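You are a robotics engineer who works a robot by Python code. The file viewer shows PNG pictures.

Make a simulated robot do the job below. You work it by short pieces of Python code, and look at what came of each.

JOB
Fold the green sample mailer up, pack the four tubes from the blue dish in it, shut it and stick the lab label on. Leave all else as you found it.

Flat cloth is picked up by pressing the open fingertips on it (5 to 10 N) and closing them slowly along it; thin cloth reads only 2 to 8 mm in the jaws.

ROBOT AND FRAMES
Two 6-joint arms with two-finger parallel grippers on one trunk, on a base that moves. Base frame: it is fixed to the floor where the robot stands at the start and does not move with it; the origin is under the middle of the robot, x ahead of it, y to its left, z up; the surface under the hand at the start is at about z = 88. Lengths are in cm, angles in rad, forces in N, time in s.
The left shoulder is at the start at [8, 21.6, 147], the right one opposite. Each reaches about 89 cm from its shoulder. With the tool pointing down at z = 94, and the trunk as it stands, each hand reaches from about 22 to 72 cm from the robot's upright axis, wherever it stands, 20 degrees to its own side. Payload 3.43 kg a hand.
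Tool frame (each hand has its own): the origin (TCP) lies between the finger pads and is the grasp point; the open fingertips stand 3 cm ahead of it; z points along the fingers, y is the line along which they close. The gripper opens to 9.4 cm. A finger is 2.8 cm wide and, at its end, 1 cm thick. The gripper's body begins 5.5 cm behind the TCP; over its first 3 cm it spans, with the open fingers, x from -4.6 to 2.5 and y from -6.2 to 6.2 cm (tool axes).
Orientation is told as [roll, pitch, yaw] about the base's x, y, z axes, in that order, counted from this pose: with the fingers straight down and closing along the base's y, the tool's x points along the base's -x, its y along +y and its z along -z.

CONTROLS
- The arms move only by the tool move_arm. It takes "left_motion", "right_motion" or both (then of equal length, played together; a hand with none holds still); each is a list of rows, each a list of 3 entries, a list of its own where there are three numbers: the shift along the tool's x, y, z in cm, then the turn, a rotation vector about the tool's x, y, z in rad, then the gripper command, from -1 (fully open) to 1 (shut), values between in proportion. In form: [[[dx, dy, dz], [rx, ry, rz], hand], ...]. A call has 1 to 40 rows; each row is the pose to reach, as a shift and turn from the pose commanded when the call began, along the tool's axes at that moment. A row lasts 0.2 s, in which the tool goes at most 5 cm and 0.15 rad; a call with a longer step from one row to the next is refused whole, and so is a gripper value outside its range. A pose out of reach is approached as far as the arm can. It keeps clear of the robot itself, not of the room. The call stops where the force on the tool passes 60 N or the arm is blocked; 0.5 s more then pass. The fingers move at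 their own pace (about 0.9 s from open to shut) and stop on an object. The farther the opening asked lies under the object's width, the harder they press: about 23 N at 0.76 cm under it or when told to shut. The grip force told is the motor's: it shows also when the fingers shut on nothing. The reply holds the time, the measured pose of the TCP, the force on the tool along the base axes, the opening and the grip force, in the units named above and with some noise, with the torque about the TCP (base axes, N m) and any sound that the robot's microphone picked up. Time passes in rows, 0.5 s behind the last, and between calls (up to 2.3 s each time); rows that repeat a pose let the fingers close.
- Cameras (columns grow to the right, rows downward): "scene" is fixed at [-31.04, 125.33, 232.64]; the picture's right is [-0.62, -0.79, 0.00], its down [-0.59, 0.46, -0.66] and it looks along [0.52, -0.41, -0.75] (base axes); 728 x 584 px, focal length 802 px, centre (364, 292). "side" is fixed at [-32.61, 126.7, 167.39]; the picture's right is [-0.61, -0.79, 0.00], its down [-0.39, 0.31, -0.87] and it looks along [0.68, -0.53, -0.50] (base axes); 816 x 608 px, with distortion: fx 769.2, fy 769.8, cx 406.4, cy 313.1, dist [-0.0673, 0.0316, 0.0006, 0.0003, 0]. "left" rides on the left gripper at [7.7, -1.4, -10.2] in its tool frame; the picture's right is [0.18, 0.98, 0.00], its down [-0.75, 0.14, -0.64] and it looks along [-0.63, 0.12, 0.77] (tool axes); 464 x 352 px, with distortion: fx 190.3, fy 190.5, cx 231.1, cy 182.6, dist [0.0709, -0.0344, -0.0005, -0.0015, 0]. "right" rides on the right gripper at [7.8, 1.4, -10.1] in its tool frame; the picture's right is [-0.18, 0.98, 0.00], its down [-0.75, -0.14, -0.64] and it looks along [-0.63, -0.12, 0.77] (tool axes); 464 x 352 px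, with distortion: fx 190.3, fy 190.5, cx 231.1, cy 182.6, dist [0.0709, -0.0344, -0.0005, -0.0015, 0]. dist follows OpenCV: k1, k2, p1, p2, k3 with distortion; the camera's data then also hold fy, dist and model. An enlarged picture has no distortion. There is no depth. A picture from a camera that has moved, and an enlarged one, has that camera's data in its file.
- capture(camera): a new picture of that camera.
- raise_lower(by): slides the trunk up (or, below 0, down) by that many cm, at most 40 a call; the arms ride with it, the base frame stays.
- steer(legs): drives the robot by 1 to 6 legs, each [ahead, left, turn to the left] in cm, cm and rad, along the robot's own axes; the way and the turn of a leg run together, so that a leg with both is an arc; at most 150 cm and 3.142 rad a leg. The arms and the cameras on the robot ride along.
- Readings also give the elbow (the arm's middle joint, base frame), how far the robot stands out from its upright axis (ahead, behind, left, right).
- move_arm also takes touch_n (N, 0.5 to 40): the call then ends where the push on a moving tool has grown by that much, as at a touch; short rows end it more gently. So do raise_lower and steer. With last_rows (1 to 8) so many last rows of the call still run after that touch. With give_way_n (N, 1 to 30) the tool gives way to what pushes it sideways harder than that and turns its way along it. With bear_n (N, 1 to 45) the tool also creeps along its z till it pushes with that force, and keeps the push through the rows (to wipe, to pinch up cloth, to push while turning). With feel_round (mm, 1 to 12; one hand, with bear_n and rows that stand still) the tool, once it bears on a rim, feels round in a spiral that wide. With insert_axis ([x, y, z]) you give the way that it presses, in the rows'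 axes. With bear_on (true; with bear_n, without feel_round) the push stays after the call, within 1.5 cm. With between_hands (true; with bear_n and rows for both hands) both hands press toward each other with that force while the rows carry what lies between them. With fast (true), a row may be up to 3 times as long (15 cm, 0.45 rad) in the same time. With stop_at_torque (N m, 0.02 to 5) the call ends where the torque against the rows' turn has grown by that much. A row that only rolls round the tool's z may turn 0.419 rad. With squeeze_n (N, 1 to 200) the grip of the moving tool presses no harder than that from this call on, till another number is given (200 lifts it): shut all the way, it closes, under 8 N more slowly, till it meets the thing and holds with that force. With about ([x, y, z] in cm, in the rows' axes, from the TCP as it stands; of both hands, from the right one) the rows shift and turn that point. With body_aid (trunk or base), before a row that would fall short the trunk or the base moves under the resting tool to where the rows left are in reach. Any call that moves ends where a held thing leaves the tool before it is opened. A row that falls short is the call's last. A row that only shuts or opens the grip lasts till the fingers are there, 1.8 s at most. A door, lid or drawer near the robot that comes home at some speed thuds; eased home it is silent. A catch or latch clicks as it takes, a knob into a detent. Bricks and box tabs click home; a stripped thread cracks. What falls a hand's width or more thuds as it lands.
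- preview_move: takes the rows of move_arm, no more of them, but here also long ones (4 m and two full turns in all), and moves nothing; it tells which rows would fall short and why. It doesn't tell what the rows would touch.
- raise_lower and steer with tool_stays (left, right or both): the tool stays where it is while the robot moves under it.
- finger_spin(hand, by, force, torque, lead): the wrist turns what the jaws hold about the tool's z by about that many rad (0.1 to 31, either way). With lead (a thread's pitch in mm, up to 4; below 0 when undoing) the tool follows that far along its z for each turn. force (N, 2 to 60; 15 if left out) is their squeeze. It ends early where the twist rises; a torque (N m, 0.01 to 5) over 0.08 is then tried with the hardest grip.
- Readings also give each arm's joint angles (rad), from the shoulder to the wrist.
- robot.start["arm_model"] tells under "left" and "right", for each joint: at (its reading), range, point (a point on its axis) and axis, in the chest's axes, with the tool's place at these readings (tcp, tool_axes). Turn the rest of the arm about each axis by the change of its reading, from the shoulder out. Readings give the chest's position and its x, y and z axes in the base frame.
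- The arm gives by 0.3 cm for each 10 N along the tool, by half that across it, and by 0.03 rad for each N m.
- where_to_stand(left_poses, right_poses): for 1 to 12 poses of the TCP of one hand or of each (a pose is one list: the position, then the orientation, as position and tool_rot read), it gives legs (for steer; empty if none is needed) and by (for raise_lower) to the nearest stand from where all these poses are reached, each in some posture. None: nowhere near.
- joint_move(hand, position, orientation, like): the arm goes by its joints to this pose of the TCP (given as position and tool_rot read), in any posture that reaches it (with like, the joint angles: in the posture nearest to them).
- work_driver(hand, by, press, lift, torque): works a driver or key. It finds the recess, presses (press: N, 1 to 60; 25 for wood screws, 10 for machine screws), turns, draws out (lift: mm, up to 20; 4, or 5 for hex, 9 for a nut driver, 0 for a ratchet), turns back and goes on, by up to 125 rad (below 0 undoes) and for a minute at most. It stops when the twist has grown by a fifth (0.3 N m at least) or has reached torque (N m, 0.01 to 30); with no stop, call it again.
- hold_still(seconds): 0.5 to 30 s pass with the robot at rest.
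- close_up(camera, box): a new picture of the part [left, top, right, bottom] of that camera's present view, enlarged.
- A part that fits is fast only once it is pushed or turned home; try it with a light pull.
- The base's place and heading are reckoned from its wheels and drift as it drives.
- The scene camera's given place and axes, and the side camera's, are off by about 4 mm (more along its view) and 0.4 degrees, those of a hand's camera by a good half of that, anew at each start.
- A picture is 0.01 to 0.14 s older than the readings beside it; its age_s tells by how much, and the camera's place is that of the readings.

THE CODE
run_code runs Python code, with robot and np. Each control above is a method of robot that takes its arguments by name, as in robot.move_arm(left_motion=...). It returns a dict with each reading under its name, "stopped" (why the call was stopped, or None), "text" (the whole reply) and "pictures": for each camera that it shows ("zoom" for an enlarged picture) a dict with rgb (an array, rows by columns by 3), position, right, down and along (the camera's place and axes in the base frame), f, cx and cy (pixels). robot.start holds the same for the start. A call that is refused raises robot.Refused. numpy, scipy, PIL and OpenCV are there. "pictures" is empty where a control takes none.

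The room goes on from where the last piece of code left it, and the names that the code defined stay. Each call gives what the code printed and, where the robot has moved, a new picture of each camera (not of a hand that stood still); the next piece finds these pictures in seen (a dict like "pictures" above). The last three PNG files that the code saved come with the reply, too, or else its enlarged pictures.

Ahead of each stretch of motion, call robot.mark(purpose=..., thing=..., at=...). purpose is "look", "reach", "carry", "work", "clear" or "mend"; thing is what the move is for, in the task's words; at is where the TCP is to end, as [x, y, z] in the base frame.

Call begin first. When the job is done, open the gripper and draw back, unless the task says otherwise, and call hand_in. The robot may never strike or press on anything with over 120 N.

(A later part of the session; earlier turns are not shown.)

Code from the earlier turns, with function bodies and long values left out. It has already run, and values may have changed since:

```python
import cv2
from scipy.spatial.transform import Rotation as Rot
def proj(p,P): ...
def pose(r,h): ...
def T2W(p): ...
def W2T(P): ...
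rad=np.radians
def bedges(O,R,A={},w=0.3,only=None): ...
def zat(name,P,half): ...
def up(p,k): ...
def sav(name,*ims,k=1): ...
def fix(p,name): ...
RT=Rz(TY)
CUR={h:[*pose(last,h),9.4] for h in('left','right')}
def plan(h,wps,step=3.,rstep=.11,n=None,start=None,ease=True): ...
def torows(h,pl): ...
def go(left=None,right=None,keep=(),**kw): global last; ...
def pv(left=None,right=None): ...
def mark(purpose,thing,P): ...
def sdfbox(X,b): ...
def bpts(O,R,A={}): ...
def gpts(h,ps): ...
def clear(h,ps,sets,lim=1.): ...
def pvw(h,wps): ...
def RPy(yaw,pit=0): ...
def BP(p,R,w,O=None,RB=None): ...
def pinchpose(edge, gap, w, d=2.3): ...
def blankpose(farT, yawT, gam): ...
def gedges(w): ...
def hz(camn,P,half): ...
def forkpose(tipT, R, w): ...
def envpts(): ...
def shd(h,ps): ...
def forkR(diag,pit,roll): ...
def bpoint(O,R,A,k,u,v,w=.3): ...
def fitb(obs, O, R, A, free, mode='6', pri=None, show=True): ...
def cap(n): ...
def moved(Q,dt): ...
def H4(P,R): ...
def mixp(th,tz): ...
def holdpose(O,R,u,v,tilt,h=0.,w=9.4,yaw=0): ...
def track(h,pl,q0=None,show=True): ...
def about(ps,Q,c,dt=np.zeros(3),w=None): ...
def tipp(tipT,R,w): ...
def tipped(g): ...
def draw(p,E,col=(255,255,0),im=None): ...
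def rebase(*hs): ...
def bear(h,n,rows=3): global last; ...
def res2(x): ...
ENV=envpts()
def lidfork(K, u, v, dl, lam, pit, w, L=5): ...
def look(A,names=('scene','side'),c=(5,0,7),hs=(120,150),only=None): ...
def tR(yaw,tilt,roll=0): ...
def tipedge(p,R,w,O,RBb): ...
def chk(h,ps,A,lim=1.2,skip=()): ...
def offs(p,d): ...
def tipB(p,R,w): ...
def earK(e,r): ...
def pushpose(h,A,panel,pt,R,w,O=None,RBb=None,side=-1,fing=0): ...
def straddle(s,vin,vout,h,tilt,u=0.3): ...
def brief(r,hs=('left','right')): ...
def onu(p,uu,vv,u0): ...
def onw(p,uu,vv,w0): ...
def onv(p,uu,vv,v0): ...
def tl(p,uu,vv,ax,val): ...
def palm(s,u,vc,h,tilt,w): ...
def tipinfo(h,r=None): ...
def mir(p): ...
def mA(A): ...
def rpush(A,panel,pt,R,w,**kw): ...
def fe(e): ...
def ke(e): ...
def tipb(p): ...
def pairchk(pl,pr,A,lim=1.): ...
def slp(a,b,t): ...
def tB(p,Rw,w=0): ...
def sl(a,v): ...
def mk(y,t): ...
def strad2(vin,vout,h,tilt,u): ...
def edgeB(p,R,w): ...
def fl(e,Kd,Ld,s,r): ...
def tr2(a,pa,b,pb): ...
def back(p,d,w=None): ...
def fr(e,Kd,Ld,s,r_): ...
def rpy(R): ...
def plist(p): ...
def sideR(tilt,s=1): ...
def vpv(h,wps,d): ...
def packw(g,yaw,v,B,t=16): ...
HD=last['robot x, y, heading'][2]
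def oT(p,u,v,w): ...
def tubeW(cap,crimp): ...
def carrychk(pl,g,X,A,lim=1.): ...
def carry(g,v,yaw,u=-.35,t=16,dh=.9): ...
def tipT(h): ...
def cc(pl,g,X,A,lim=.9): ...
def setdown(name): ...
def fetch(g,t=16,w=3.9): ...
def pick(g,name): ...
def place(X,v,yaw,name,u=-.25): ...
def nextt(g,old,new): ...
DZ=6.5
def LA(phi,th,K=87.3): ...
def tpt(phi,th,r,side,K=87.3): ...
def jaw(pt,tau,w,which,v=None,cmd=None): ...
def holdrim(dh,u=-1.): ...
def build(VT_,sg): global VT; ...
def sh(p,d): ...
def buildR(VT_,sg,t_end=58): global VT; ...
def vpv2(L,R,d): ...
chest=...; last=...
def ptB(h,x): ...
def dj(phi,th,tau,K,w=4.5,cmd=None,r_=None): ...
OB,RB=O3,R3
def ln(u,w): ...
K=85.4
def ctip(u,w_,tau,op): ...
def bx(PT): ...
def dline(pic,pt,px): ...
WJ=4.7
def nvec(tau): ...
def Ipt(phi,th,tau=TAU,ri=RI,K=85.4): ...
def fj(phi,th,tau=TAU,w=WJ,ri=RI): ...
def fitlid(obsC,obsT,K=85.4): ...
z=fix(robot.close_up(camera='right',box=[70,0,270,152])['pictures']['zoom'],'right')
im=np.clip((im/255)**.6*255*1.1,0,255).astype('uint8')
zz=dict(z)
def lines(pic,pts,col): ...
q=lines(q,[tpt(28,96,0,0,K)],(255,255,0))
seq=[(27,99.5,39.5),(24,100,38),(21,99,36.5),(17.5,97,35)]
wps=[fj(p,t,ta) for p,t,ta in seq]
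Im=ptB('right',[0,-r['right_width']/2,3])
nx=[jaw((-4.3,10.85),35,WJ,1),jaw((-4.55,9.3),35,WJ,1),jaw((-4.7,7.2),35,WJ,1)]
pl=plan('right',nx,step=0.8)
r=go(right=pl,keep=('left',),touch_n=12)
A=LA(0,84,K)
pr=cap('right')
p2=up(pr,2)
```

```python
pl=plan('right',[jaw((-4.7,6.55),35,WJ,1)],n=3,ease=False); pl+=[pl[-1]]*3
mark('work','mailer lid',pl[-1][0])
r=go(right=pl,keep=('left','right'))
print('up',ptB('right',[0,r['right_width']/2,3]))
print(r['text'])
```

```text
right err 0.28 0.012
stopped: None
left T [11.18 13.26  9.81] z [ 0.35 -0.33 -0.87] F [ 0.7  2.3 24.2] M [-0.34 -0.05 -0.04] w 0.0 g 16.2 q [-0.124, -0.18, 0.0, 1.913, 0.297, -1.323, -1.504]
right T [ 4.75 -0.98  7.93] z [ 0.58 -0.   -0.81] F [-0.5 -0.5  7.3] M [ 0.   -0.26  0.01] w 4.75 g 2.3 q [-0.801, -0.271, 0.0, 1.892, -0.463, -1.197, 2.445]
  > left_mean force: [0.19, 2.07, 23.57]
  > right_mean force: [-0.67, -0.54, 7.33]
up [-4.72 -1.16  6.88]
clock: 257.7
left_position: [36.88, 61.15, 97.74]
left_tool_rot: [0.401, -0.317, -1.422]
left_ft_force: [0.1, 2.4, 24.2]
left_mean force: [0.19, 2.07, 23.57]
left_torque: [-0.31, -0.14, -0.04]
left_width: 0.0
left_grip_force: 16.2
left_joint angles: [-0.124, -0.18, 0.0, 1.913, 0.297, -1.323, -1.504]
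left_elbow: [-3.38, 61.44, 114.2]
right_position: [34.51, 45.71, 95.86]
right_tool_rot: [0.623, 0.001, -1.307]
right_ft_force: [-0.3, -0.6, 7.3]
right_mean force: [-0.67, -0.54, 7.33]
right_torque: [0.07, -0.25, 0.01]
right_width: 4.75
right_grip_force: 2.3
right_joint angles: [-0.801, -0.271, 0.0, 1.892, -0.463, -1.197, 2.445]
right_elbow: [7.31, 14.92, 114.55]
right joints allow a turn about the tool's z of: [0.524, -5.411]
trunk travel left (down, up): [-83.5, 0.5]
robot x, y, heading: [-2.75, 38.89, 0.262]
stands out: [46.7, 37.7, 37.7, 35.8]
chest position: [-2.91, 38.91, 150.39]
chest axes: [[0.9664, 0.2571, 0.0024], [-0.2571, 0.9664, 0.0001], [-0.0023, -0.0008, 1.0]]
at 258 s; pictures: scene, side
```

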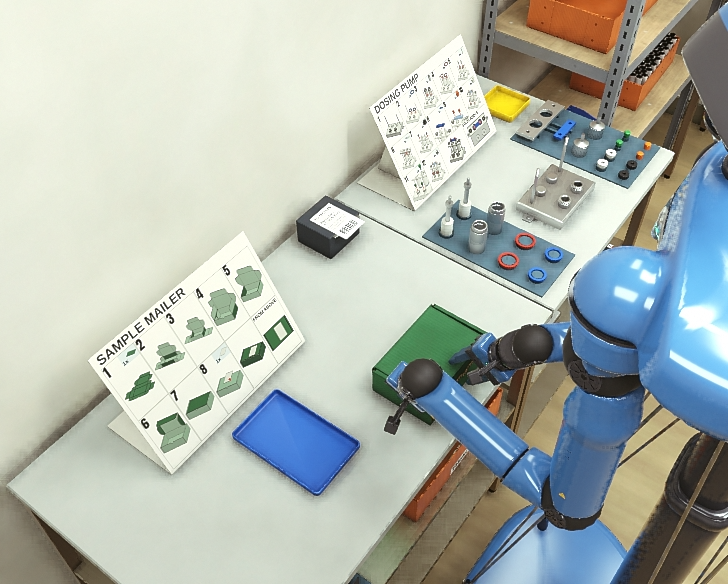

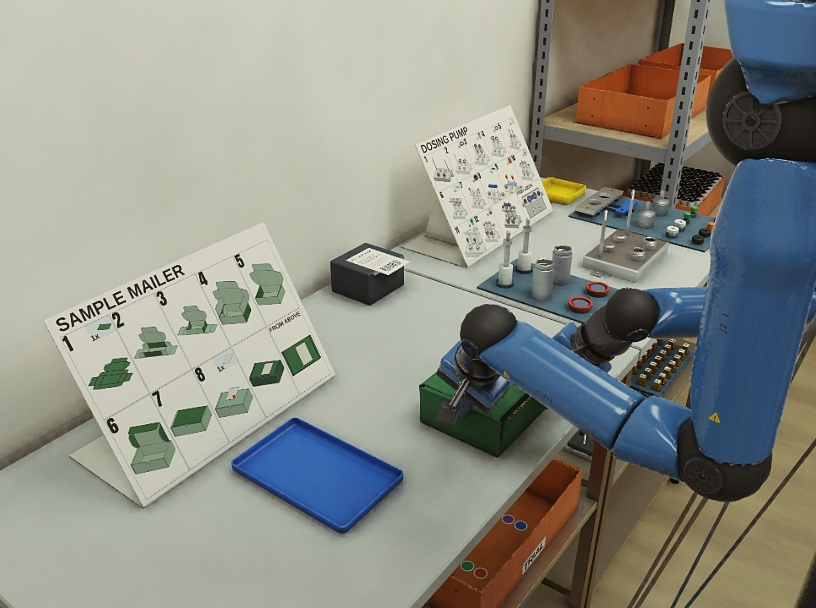

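```python
z0=zat('scene',OB+RB@np.array([-3,0,7.]),70)
pl=plan('right',[jaw((-4.7,8.6),35,WJ,1)],n=4,ease=False)
mark('clear','mailer lid',pl[-1][0])
r=go(right=pl,keep=('left',))
print('up',ptB('right',[0,r['right_width']/2,3]))
A=LA(0,84,K); z1=zat('scene',OB+RB@np.array([-3,0,7.]),70); sav('b.png',z0,z1)
pr=cap('right'); p2=up(pr,2); q=lines(p2,[tpt(p,84,0,0,K) for p in (-1.5,3,6)],(255,0,0)); q=lines(q,[(-7.7,6.95)],(0,255,255)); sav('a.png',q)
```

```text
right err 0.13 0.002
stopped: None
left T [11.19 13.27  9.81] z [ 0.35 -0.33 -0.88] F [-0.2  2.6 24.2] M [-0.33 -0.05 -0.01] w 0.0 g 16.2 q [-0.124, -0.18, 0.0, 1.913, 0.297, -1.326, -1.504]
right T [ 4.72 -0.88  9.79] z [ 0.57 -0.01 -0.82] F [-0.5 -1.  -1. ] M [-0.01 -0.01  0.01] w 4.68 g 0.2 q [-0.798, -0.272, 0.0, 1.958, -0.443, -1.262, 2.41]
up [-4.8  -1.07  8.67]
at 259 s; pictures: scene, right, side, b.png, a.png
```

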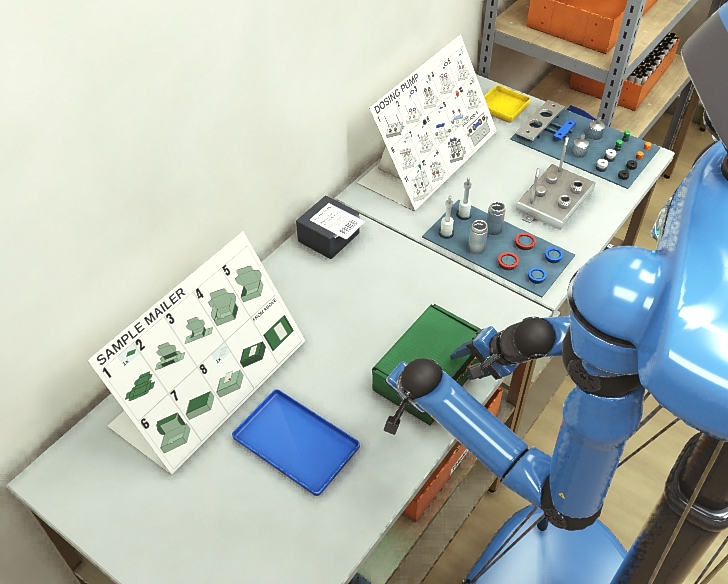

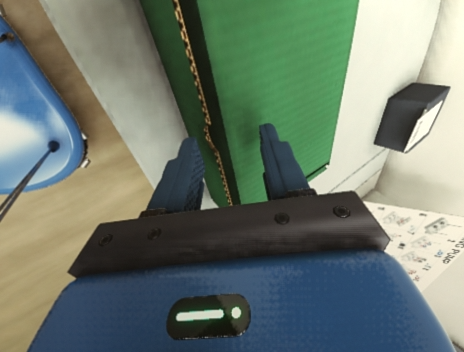

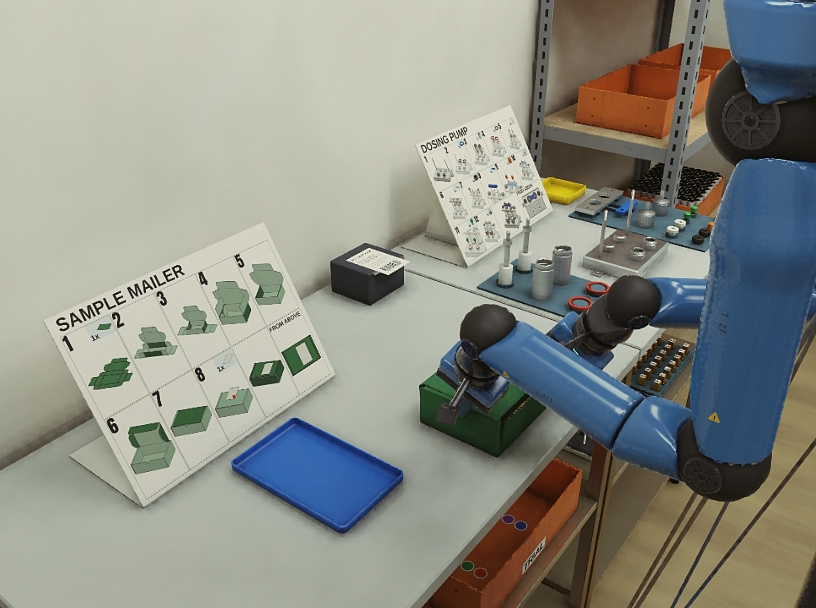

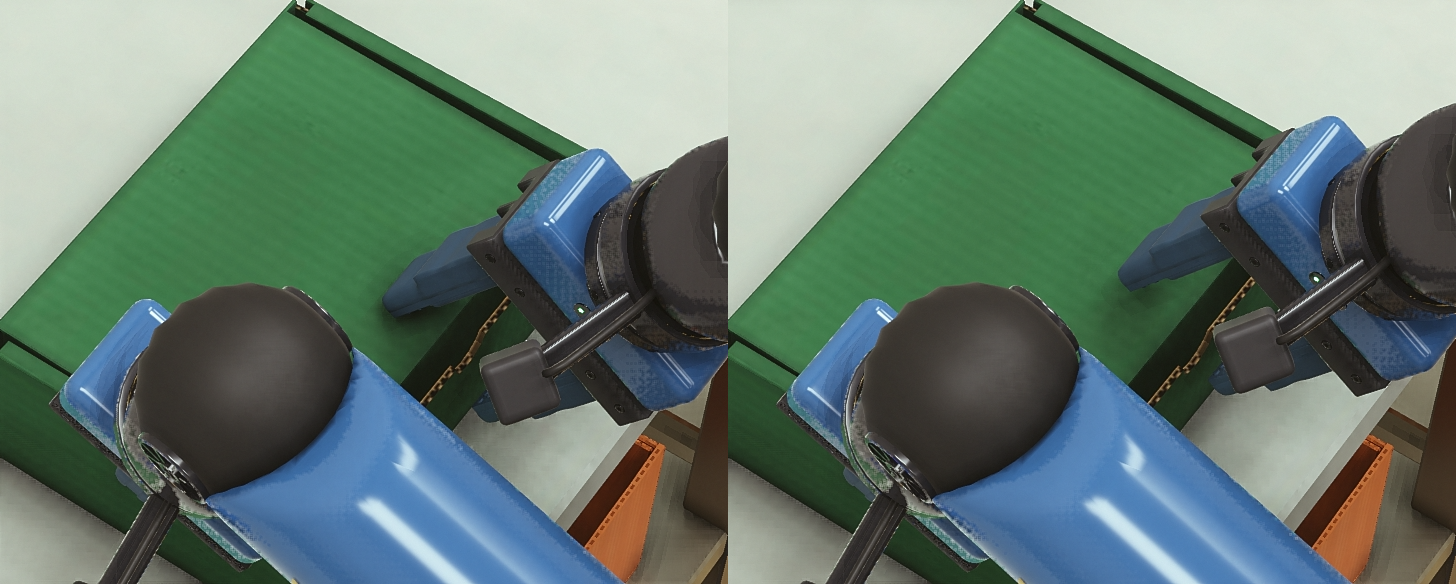

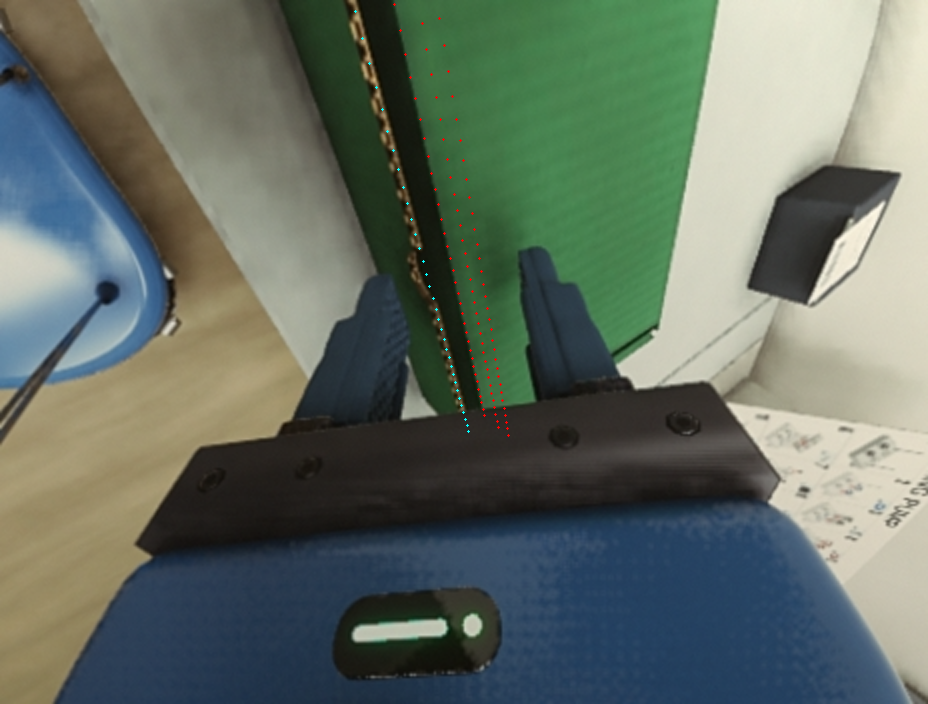

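```python
za=fix(robot.close_up(camera='side',box=[200,320,350,432])['pictures']['zoom'],'side')
zb=fix(robot.close_up(camera='scene',box=[205,295,315,425])['pictures']['zoom'],'scene')
sav('a.png',za)
sav('b.png',zb)
zs=zat('scene',T2W(np.array([55,-19.5,6.])),55); zd=zat('side',T2W(np.array([55,-19.5,6.])),62)
sav('c.png',cv2.resize(zs['rgb'],(728,584)),cv2.resize(zd['rgb'],(784,584)))
print(ENV.shape if hasattr(ENV,'shape') else type(ENV))
```

```text
(1813, 3)
at 259 s; pictures: a.png, b.png, c.png
```

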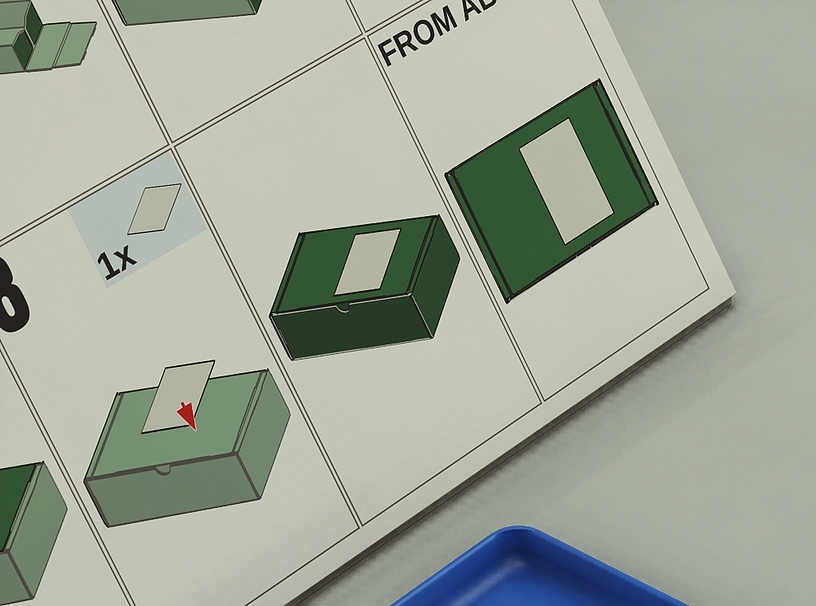

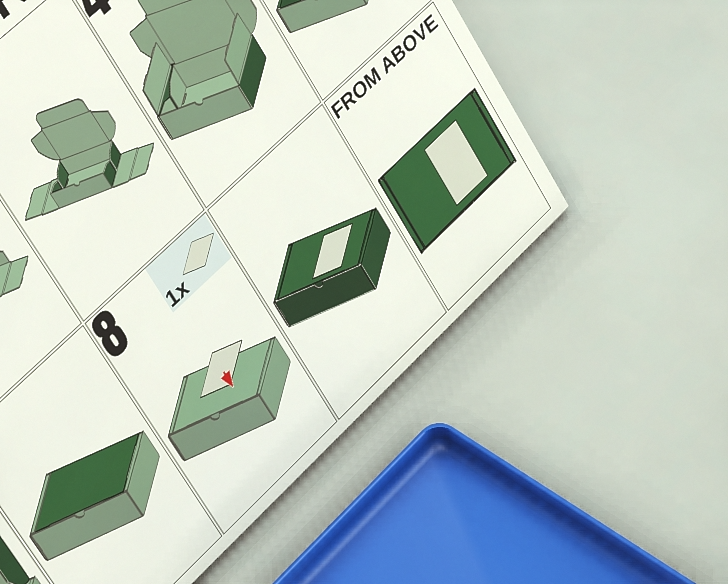

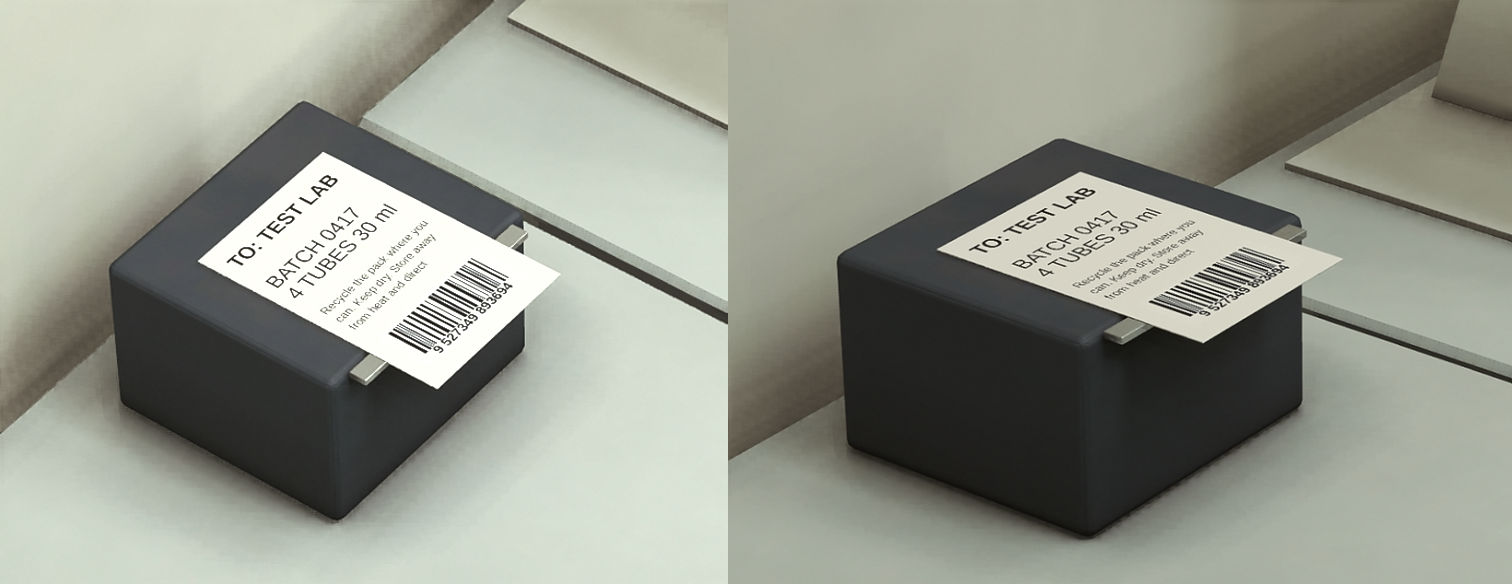

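```python
zf=fix(robot.close_up(camera='side',box=[275,330,329,380])['pictures']['zoom'],'side')
zg=fix(robot.close_up(camera='scene',box=[255,305,299,349])['pictures']['zoom'],'scene')
print(zf['rgb'].shape,zg['rgb'].shape)
sav('a.png',zf); sav('b.png',zg)
```

```text
(606, 816, 3) (584, 728, 3)
at 259 s; pictures: a.png, b.png
```

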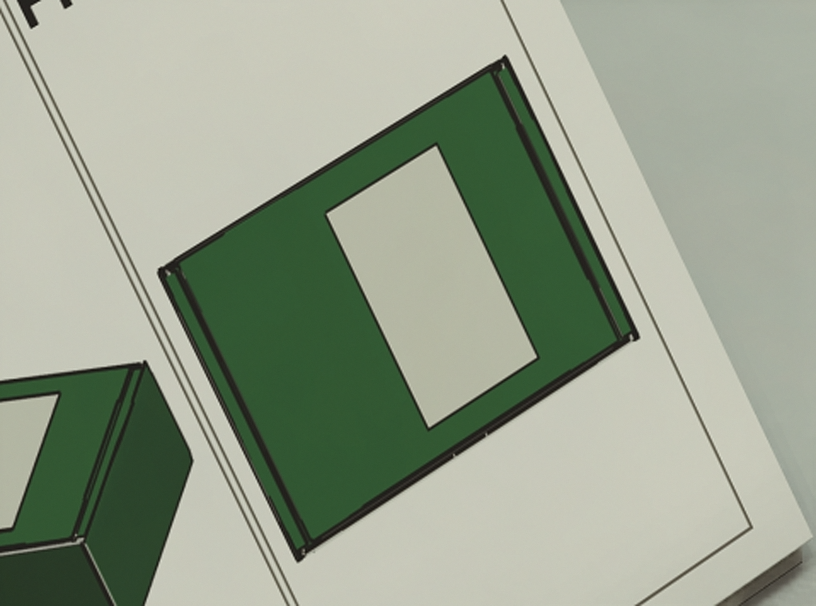

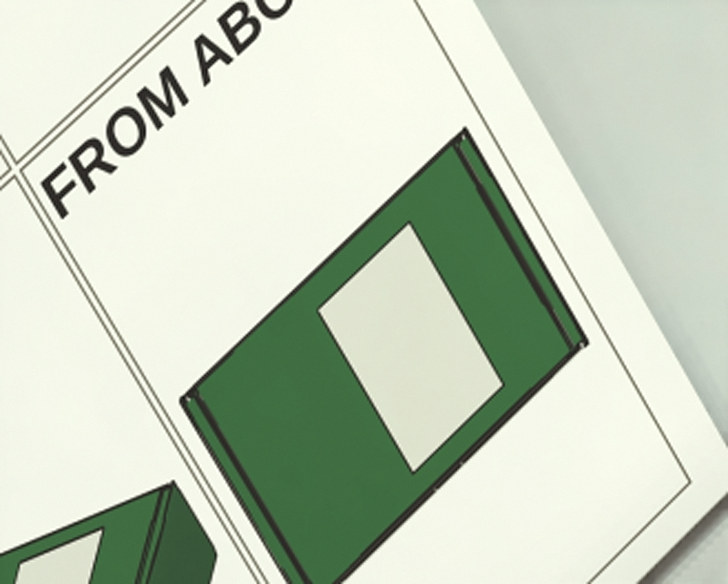

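```python
src=np.float32([[159,270],[506,57],[638,338],[299,560]]); dst=np.float32([[7.6,11.6],[7.6,-11.6],[-7.6,-11.6],[-7.6,11.6]])
Hm=cv2.getPerspectiveTransform(src,dst)
L=cv2.perspectiveTransform(np.float32([[[326,213],[436,144],[538,358],[429,430],[454,455],[487,434]]]),Hm)[0]; print(L.round(2),L[:4].mean(0))
# label on dispenser
cs=[(440,389),(560,272),(323,152),(198,261)]; cd=[(1206,343),(1342,259),(1082,171),(937,247)]
for a,b in zip(cs,cd):
    b=((b[0]-728+.5)*zd['rgb'].shape[1]/784-.5,(b[1]+.5)*zd['rgb'].shape[0]/584-.5); print(tr2(zs,a,zd,b))
for a,b in zip([(365,381),(527,233),(349,372)],[(1119,338),(1306,234),(1103,331)]):
    b=((b[0]-728+.5)*zd['rgb'].shape[1]/784-.5,(b[1]+.5)*zd['rgb'].shape[0]/584-.5); print('bar',tr2(zs,a,zd,b))
print(chest,HD,last['chest position'])
```

```text
[[ 5.74  1.77]
 [ 5.78 -5.67]
 [-5.72 -5.72]
 [-5.77  1.8 ]
 [-7.46  1.12]
 [-7.48 -1.12]] [ 0.00808775 -1.9541533 ]
[ 48.69 -15.77   7.73]
[ 48.88 -23.45   7.66]
[ 60.   -23.26   7.87]
[ 60.   -15.62   7.95]
bar [ 51.23 -14.49   7.65]
bar [ 51.29 -24.63   7.43]
bar [ 51.96 -14.51   7.68]
[ -2.61  39.06 150.3 ] 0.262 [-2.84, 38.93, 150.39]
at 259 s; pictures: none, as the robot has not moved
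```

```python
from scipy.optimize import least_squares
def fk(h,q,dz=0.):
    M=robot.start['arm_model'][h]; Rr=np.eye(3); t=np.zeros(3); pts=[]
    for i in range(7):
        ax=np.array(M['axis'][i]); p=np.array(M['point'][i]); pts.append(Rr@p+t)
        if np.linalg.norm(ax)<.5: continue
        Q=Rot.from_rotvec(ax/np.linalg.norm(ax)*(q[i]-M['at'][i])).as_matrix()
        t=t+Rr@(p-Q@p); Rr=Rr@Q
    C=np.array(last['chest position'])+[0,0,dz]; A_=np.array(last['chest axes']).T
    return C+A_@(Rr@np.array(M['tcp'])+t), A_@Rr@np.array(M['tool_axes']).T, [C+A_@p for p in pts]
def ik(h,ps,q0,dz=0.):
    idx=[0,1,3,4,5,6]
    def f(x):
        q=np.zeros(7); q[idx]=x; P,R,_=fk(h,q,dz); return np.r_[P-ps[0],20*Rot.from_matrix(R@ps[1].T).as_rotvec(),1e-2*(x-np.array(q0)[idx])]
    s=least_squares(f,np.array(q0)[idx]); q=np.zeros(7); q[idx]=s.x; return q,np.linalg.norm(s.fun[:6])
for h in('left','right'):
    P,R,_=fk(h,last[h+'_joint angles']); Pm,Rm=pose(last,h); print((P-Pm).round(2),Rot.from_matrix(R@Rm.T).magnitude().round(3))
def track(h,wps,q0,start,dz,show=True):
    q=np.array(q0); prev=start; lo,hi=np.array(robot.start['arm_model'][h]['range']).T
    for w_ in wps:
        worst=9; me=0; mq=0
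        for p in plan(h,[w_],start=prev,step=3,rstep=.11,ease=False):
            qn,e=ik(h,p,q,dz); mq=max(mq,np.abs(qn-q).max()); q=qn; me=max(me,e); m=np.minimum(q-lo,hi-q); m[2]=9; worst=min(worst,m.min())
        if show: print(' ',W2T(w_[0]).round(1),q.round(2),'margin',round(worst,2),'err',round(me,2),'dq',round(mq,2),'elbow',W2T(fk(h,q,dz)[2][3]).round(0))
        prev=w_
    return q
DZ=-14.
for sg in(1,-1):
  for tl in(84,):
    print('sg',sg)
    s0=tuple(CUR['right'])
    up1=offs(s0,[-.5,0,5])
    pre=tipp((45,-19.5,8.3-DZ),sideR(tl,sg),2.4)
    q=track('right',[up1,tipp((25,-14,22),tR(0,60,90 if sg==1 else 0),3),pre],last['right_joint angles'],s0,0)
    pre2=sh(pre,np.array([0,0,DZ]))
    g=tipp((50.5,-19.5,7.75),sideR(tl,sg),2.4)
    q=track('right',[g,tipp((44,-19.5,12),sideR(tl,sg),0),tipp((25,-8,13),sideR(tl,sg),0),tipp((9.7,-1.9,11),sideR(tl-7,sg),0),tipp((9.7,-1.9,8.3),sideR(tl-7,sg),0),tipp((4,-1.9,8.6),sideR(tl-7,sg),0)],q,pre2,DZ)
```

```text
Traceback (most recent call last):
  File "code181", line 17, in <module>
    P,R,_=fk(h,last[h+'_joint angles']); Pm,Rm=pose(last,h); print((P-Pm).round(2),Rot.from_matrix(R@Rm.T).magnitude().round(3))
                                                                                   ^^^^^^^^^^^^^^^^^^^^^^^^^^^^^^^^^^^^^^^^^
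AttributeError: 'float' object has no attribute 'round'
at 259 s; pictures: none, as the robot has not moved
```

```python
for h in('left','right'):
    P,R,_=fk(h,last[h+'_joint angles']); Pm,Rm=pose(last,h); print((P-Pm).round(2),round(Rot.from_matrix(R@Rm.T).magnitude(),3))
def track(h,wps,q0,start,dz,show=True):
    q=np.array(q0); prev=start; lo,hi=np.array(robot.start['arm_model'][h]['range']).T
    for w_ in wps:
        worst=9; me=0; mq=0
        for p in plan(h,[w_],start=prev,step=3,rstep=.11,ease=False):
            qn,e=ik(h,p,q,dz); mq=max(mq,np.abs(qn-q).max()); q=qn; me=max(me,e); m=np.minimum(q-lo,hi-q); m[2]=9; worst=min(worst,m.min())
        if show: print(' ',W2T(w_[0]).round(1),q.round(2),'margin',round(worst,2),'err',round(me,2),'dq',round(mq,2),'elbow',W2T(fk(h,q,dz)[2][3]).round(0))
        prev=w_
    return q
DZ=-14.
for sg in(1,-1):
  for tl in(84,):
    print('sg',sg)
    s0=tuple(CUR['right'])
    up1=offs(s0,[-.5,0,5])
    pre=tipp((45,-19.5,8.3-DZ),sideR(tl,sg),2.4)
    q=track('right',[up1,tipp((25,-14,22),tR(0,60,90 if sg==1 else 0),3),pre],last['right_joint angles'],s0,0)
    pre2=sh(pre,np.array([0,0,DZ]))
    g=tipp((50.5,-19.5,7.75),sideR(tl,sg),2.4)
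    q=track('right',[g,tipp((44,-19.5,12),sideR(tl,sg),0),tipp((25,-8,13),sideR(tl,sg),0),tipp((9.7,-1.9,11),sideR(tl-7,sg),0),tipp((9.7,-1.9,8.3),sideR(tl-7,sg),0),tipp((4,-1.9,8.6),sideR(tl-7,sg),0)],q,pre2,DZ)
```

```text
[ 0.04 -0.06 -0.05] 0.002
[ 0.04 -0.09  0.03] 0.002
sg 1
  [ 4.3 -0.9 14.7] [-0.81 -0.27  0.    2.11 -0.43 -1.41  2.36] margin 0.46 err 0.0 dq 0.08 elbow [-29. -23.  27.]
  [ 22.4 -14.   23.5] [-0.18 -0.12  0.    2.05 -0.19 -0.9   1.78] margin 0.43 err 0.0 dq 0.08 elbow [-26. -19.  26.]
  [ 42.  -19.5  22.6] [-0.    0.33  0.    1.21  0.1  -0.07  1.47] margin 0.61 err 0.0 dq 0.17 elbow [-10. -19.  29.]
  [ 47.5 -19.5   8.1] [-0.    0.54  0.    0.86 -0.1   0.07  1.67] margin 0.82 err 0.0 dq 0.57 elbow [ -4. -19.  19.]
  [ 41.  -19.5  12.3] [-0.    0.29  0.    1.38  0.04 -0.21  1.53] margin 1.03 err 0.0 dq 0.26 elbow [-11. -19.  15.]
  [22.  -8.  13.3] [-0.4  -0.18  0.    1.96 -0.9  -0.51  2.45] margin 0.55 err 0.0 dq 0.14 elbow [-28. -20.  12.]
  [ 6.8 -1.9 11.7] [-0.97 -0.4   0.    2.17 -1.18 -1.04  2.77] margin 0.24 err 0.0 dq 0.12 elbow [-31. -28.  14.]
  [ 6.8 -1.9  9. ] [-0.97 -0.41  0.    2.09 -1.23 -1.01  2.86] margin 0.14 err 0.0 dq 0.09 elbow [-32. -28.  14.]
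  [ 1.1 -1.9  9.3] [-1.23 -0.48  0.    2.15 -1.3  -1.25  2.97] margin 0.04 err 0.0 dq 0.14 elbow [-30. -32.  15.]
sg -1
  [ 4.3 -0.9 14.7] [-0.81 -0.27  0.    2.11 -0.43 -1.41  2.36] margin 0.46 err 0.0 dq 0.08 elbow [-29. -23.  27.]
  [ 22.4 -14.   23.5] [-0.18 -0.12  0.    2.05 -0.19 -0.9   0.2 ] margin 0.45 err 0.0 dq 0.17 elbow [-26. -19.  26.]
  [ 42.  -19.5  22.6] [-0.    0.33  0.    1.21  0.1  -0.07 -1.68] margin 0.56 err 0.0 dq 0.43 elbow [-10. -19.  29.]
  [ 47.5 -19.5   8.1] [-0.    0.54  0.    0.86  3.04 -0.07 -4.61] margin -1.61 err 0.0 dq 2.55 elbow [ -4. -19.  19.]
  [ 41.  -19.5  12.3] [-0.    0.29  0.    1.38  3.18  0.21 -4.75] margin -1.88 err 0.0 dq 0.27 elbow [-11. -19.  15.]
  [22.  -8.  13.3] [-0.4  -0.18  0.    1.96  2.24  0.51 -3.84] margin -1.61 err 0.0 dq 0.14 elbow [-28. -20.  12.]
  [ 6.8 -1.9 11.7] [-0.97 -0.4   0.    2.17  1.96  1.04 -3.52] margin -0.78 err 0.0 dq 0.12 elbow [-31. -28.  14.]
  [ 6.8 -1.9  9. ] [-0.97 -0.41  0.    2.09  1.92  1.01 -3.42] margin -0.42 err 0.0 dq 0.09 elbow [-32. -28.  14.]
  [ 1.1 -1.9  9.3] [-1.23 -0.48  0.    2.15  1.84  1.25 -3.32] margin -0.37 err 0.0 dq 0.14 elbow [-30. -32.  15.]
at 259 s; pictures: none, as the robot has not moved
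```

```python
for DZ in(-9,-11,-13):
    print('DZ',DZ)
    tl=89
    for nm,ps in(('pre',tipp((45,-19.5,7.75),sideR(tl,1),2.4)),('g',tipp((50.5,-19.5,7.75),sideR(tl,1),2.4))):
        q,e=ik('right',ps,[0,.5,0,.8,0,.2,1.57],DZ); print(nm,q.round(2),round(e,2),W2T(fk('right',q,DZ)[2][3]).round(0))
    q=track('right',[tipp((48.5,-19,10),sideR(91,1),0),tipp((40,-13,12.5),sideR(93,1),0),tipp((25,-5,12.5),sideR(90,1),0),tipp((9.7,-1.9,11),sideR(84,1),0),tipp((9.7,-1.9,8.3),sideR(82,1),0),tipp((4,-1.9,8.6),sideR(82,1),0)],q,ps,DZ)
    for t_ in(0,10,20):
        for u in(4,-4):
            q,e=ik('left',tipB((u,-2,7.2),tR(-35,t_,35),0),last['left_joint angles'],DZ); print('   left',t_,u,q.round(2),round(e,2))
print(RT.T@CUR['left'][1])
```

```text
DZ -9
pre [-0.    0.41  0.    0.84 -0.03  0.31  1.59] 0.0 [ -7. -19.  22.]
g [-0.    0.76  0.    0.22 -0.01  0.56  1.58] 0.69 [  2. -19.  30.]
  [ 45.5 -19.    9.9] [-0.01  0.55  0.    0.65  0.01  0.39  1.56] margin 0.62 err 0.0 dq 0.44 elbow [ -3. -19.  24.]
  [ 37.  -13.   12.3] [-0.16  0.21  0.    1.24  0.7   0.23  0.88] margin 0.82 err 0.0 dq 0.22 elbow [-14. -18.  19.]
  [22.  -5.  12.5] [-0.5  -0.14  0.    1.68  1.52  0.49  0.06] margin 0.88 err 0.0 dq 0.25 elbow [-26. -20.  17.]
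  [ 6.7 -1.9 11.3] [-0.99 -0.4   0.    1.92  1.67  0.98 -0.01] margin 0.64 err 0.0 dq 0.11 elbow [-31. -28.  19.]
  [ 6.7 -1.9  8.7] [-0.99 -0.39  0.    1.86  1.67  0.97  0.03] margin 0.71 err 0.0 dq 0.07 elbow [-31. -28.  19.]
  [ 1.  -1.9  9. ] [-1.25 -0.46  0.    1.91  1.68  1.23  0.08] margin 0.62 err 0.0 dq 0.14 elbow [-29. -31.  19.]
   left 0 4 [-0.54  0.43  0.    1.53  0.   -1.96 -0.68] 0.0
   left 0 -4 [-0.64  0.26  0.    1.79  0.   -2.05 -0.58] 0.0
   left 10 4 [-0.54  0.32  0.    1.69  0.01 -1.83 -0.68] 0.0
   left 10 -4 [-0.64  0.15  0.    1.93 -0.   -1.9  -0.58] 0.0
   left 20 4 [-0.53  0.21  0.    1.81  0.03 -1.67 -0.68] 0.0
   left 20 -4 [-0.65  0.03  0.    2.03 -0.01 -1.72 -0.58] 0.0
DZ -11
pre [-0.    0.38  0.    0.96 -0.03  0.22  1.6 ] 0.0 [ -9. -19.  19.]
g [-0.    0.67  0.    0.45 -0.02  0.43  1.58] 0.0 [  0. -19.  25.]
  [ 45.5 -19.    9.9] [-0.01  0.5   0.    0.8   0.01  0.28  1.56] margin 0.77 err 0.0 dq 0.35 elbow [ -5. -19.  21.]
  [ 37.  -13.   12.3] [-0.16  0.2   0.    1.32  0.94  0.18  0.63] margin 0.94 err 0.0 dq 0.28 elbow [-15. -18.  17.]
  [22.  -5.  12.5] [-0.5  -0.15  0.    1.75  1.64  0.49 -0.07] margin 0.82 err 0.0 dq 0.27 elbow [-27. -20.  15.]
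  [ 6.7 -1.9 11.3] [-0.99 -0.41  0.    1.99  1.71  0.98 -0.09] margin 0.57 err 0.0 dq 0.11 elbow [-31. -28.  17.]
  [ 6.7 -1.9  8.7] [-0.99 -0.4   0.    1.93  1.71  0.98 -0.04] margin 0.64 err 0.0 dq 0.07 elbow [-31. -28.  17.]
  [ 1.  -1.9  9. ] [-1.25 -0.47  0.    1.98  1.7   1.23  0.02] margin 0.58 err 0.0 dq 0.14 elbow [-30. -32.  18.]
   left 0 4 [-0.54  0.45  0.    1.56  0.   -2.01 -0.68] 0.0
   left 0 -4 [-0.64  0.28  0.    1.83  0.   -2.11 -0.58] 0.0
   left 10 4 [-0.54  0.34  0.    1.73  0.01 -1.89 -0.68] 0.0
   left 10 -4 [-0.64  0.17  0.    1.97 -0.   -1.96 -0.58] 0.0
   left 20 4 [-0.53  0.23  0.    1.85  0.03 -1.73 -0.68] 0.0
   left 20 -4 [-0.65  0.06  0.    2.07 -0.01 -1.78 -0.58] 0.0
DZ -13
pre [-0.    0.35  0.    1.06 -0.05  0.14  1.62] 0.0 [ -9. -19.  17.]
g [-0.    0.59  0.    0.67 -0.02  0.29  1.59] 0.0 [ -2. -19.  21.]
  [ 45.5 -19.    9.9] [-0.01  0.47  0.    0.92  0.02  0.2   1.56] margin 0.89 err 0.0 dq 0.25 elbow [ -6. -19.  19.]
  [ 37.  -13.   12.3] [-0.16  0.19  0.    1.39  1.3   0.15  0.27] margin 1.03 err 0.0 dq 0.41 elbow [-15. -18.  15.]
  [22.  -5.  12.5] [-0.5  -0.15  0.    1.81  1.75  0.5  -0.21] margin 0.75 err 0.0 dq 0.24 elbow [-27. -20.  13.]
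  [ 6.7 -1.9 11.3] [-0.99 -0.41  0.    2.06  1.75  0.99 -0.16] margin 0.51 err 0.0 dq 0.11 elbow [-31. -28.  15.]
  [ 6.7 -1.9  8.7] [-0.99 -0.41  0.    1.99  1.75  0.99 -0.11] margin 0.57 err 0.0 dq 0.06 elbow [-31. -28.  15.]
  [ 1.  -1.9  9. ] [-1.25 -0.48  0.    2.05  1.72  1.24 -0.05] margin 0.52 err 0.0 dq 0.14 elbow [-30. -32.  16.]
   left 0 4 [-0.54  0.47  0.    1.6   0.   -2.07 -0.68] 0.0
   left 0 -4 [-0.64  0.3   0.    1.86  0.   -2.16 -0.58] 0.0
   left 10 4 [-0.54  0.36  0.    1.76  0.02 -1.95 -0.68] 0.0
   left 10 -4 [-0.64  0.2   0.    2.   -0.   -2.02 -0.58] 0.0
   left 20 4 [-0.53  0.25  0.    1.89  0.03 -1.79 -0.68] 0.0
   left 20 -4 [-0.65  0.08  0.    2.11 -0.01 -1.85 -0.58] 0.0
[[ 0.1120951   0.93623733  0.33300804]
 [ 0.94540577  0.00272016 -0.32588423]
 [-0.30601082  0.35135775 -0.88481925]]
at 259 s; pictures: none, as the robot has not moved
```

```python
DZ=-11.5; TL=89
ASH=LA(-1.5,83,K)
def Rside(t,fw=0):  # closing along u, camera on the left, fingers leaning to -v by t
    z=np.array([np.sin(rad(fw)),-np.sin(rad(t))*np.cos(rad(fw)),-np.cos(rad(t))*np.cos(rad(fw))]); y=np.array([1.,0,0]); y-=z*(y@z); y/=np.linalg.norm(y); return np.c_[np.cross(y,z),y,z]
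for t_ in(15,20,25,30):
    for u in(4,-3):
        q,e=ik('left',tipB((u,-2,7.2),Rside(t_),0),last['left_joint angles'],DZ); print('   left',t_,u,q.round(2),round(e,2))
Lw=tipB((2,16,14-DZ),Rside(28,10),3.0)
l1=offs(tuple(CUR['left']),[0,.3,3.5])
plL=plan('left',[l1,Lw],step=2.8)
s0=tuple(CUR['right'])
r1=offs(s0,[-.3,0,4]); r2=tipp((17,-8,18),sideR(52,1),2.6)
plR=plan('right',[r1,r2],n=len(plL))
for p in plR: print(tipb(p),chk('right',p,ASH,lim=1.5))
pv(left=plL,right=plR)
print(ik('left',Lw,last['left_joint angles'])[0].round(2))
qa,_=ik('right',r2,last['right_joint angles']); preH=tipp((45,-19.5,7.75-DZ),sideR(TL,1),2.6); qb,e=ik('right',preH,[0,.4,0,1,0,.2,1.57]); print(qa.round(2),qb.round(2),e)
for t in np.linspace(0,1,7):
    P,R,pts=fk('right',qa+(qb-qa)*t); print(W2T(P+3*R[:,2]).round(1),chk('right',(P,R,2.6),ASH,lim=3),W2T(pts[3]).round(0))
```

```text
left 15 4 [-0.43  0.37  0.    1.68  0.25 -1.93 -1.04] 0.0
   left 15 -3 [-0.5   0.21  0.    1.91  0.25 -1.98 -0.95] 0.0
   left 20 4 [-0.39  0.34  0.    1.7   0.34 -1.89 -1.05] 0.0
   left 20 -3 [-0.46  0.18  0.    1.93  0.34 -1.93 -0.96] 0.0
   left 25 4 [-0.35  0.32  0.    1.71  0.43 -1.84 -1.06] 0.0
   left 25 -3 [-0.41  0.15  0.    1.94  0.42 -1.88 -0.98] 0.0
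   left 30 4 [-0.31  0.29  0.    1.71  0.51 -1.8  -1.08] 0.0
   left 30 -3 [-0.37  0.12  0.    1.95  0.5  -1.83 -1.01] 0.0
[-6.8 -1.1  8.5] ['F/tipM:0.8']
[-6.9 -1.1 11. ] []
[-6.3 -1.6 13.3] []
[-4.7 -2.6 15.1] []
[-2.8 -3.9 16.3] []
[-0.6 -5.2 17.1] []
[ 1.5 -6.6 17.7] []
[ 3.2 -7.6 17.9] []
[ 3.9 -8.1 18. ] []
9 rows: left hand would fall short: row 8, 9 (row 8: joint 5 at its end (1 is at the shoulder); short by 0.9 cm and 0.017 rad; no clear posture reaches the last pose from here; it does with the base 0.0 cm ahead and 10.0 to the left; it does with the tool turned by [0.209, -0.105, 0.122] rad about the base axes; with body_aid the robot looks for a place from which the rows are in reach)
[ 0.09  0.18  0.    2.12  0.58 -2.07 -1.28]
[-0.45 -0.24  0.    2.12 -0.39 -1.05  2.06] [-0.    0.37  0.    0.98 -0.04  0.2   1.61] 2.874340174941234e-06
[17. -8. 18.] [] [-30. -21.  26.]
[22.8 -7.  16.6] [] [-27. -20.  26.]
[28.3 -7.1 15.8] [] [-23. -18.  26.]
[33.5 -8.4 15.8] [] [-19. -18.  27.]
[ 38.1 -10.9  16.4] [] [-16. -18.  27.]
[ 42.  -14.7  17.5] [] [-12. -18.  29.]
[ 45.  -19.5  19.3] [] [ -9. -19.  30.]
at 259 s; pictures: scene, side
```

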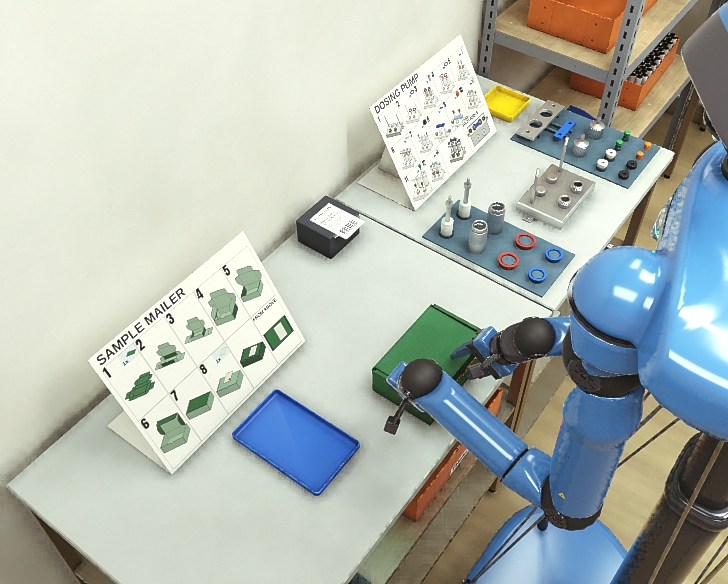

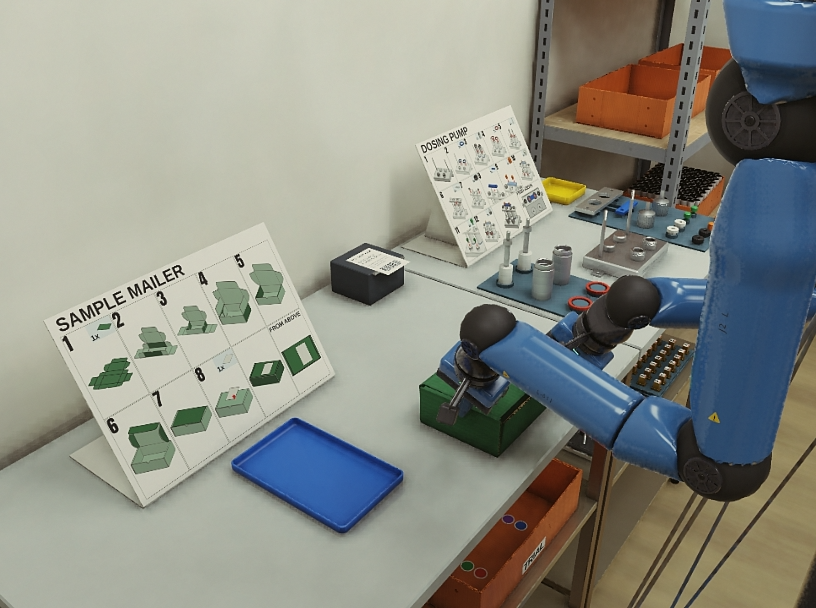

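```python
Rl=tR(-55,25,0)
for u in(4,-3):
    for w_ in(7.2,10): print(ik('left',tipB((u,-2,w_),Rl,0),last['left_joint angles'],DZ)[0].round(2))
Lw=tipB((3,15,12.5-DZ),tR(-50,36,0),3.0)
print(ik('left',Lw,last['left_joint angles'])[0].round(2))
plL=plan('left',[l1,Lw],step=2.8)
plR=plan('right',[r1,r2],n=len(plL))
t=robot.preview_move(left_motion=torows('left',plL),right_motion=torows('right',plR))['text']; print(t)
if t.startswith('every'):
    mark('reach','lab label',plR[-1][0])
    r=go(left=plL,right=plR)
    o=look(ASH,c=(0,0,7),hs=(90,110))
    sav('a.png',o['scene'])
```

```text
[-0.44  0.2   0.    1.88  0.21 -1.69 -0.45]
[-0.44  0.23  0.    1.93  0.22 -1.77 -0.43]
[-0.53  0.04  0.    2.08  0.18 -1.72 -0.37]
[-0.53  0.08  0.    2.13  0.18 -1.81 -0.35]
[ 0.07  0.04  0.    2.19  0.51 -1.8  -0.71]
every row is in reach
left err 0.27 0.003
right err 0.13 0.006
stopped: None
left T [15.35 16.21 26.36] z [ 0.37 -0.45 -0.81] F [ 0.3 -0.1 -0.2] M [0.   0.   0.04] w 2.94 g 0.0 q [0.058, 0.035, 0.0, 2.197, 0.501, -1.791, -0.703]
right T [14.51 -7.97 19.85] z [ 0.79  0.01 -0.62] F [-0.2 -0.6  0.4] M [ 0.01 -0.01 -0.01] w 2.64 g 0.1 q [-0.452, -0.25, 0.0, 2.129, -0.391, -1.054, 2.049]
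at 263 s; pictures: scene, right, left, side, b.png, c.png, a.png
```

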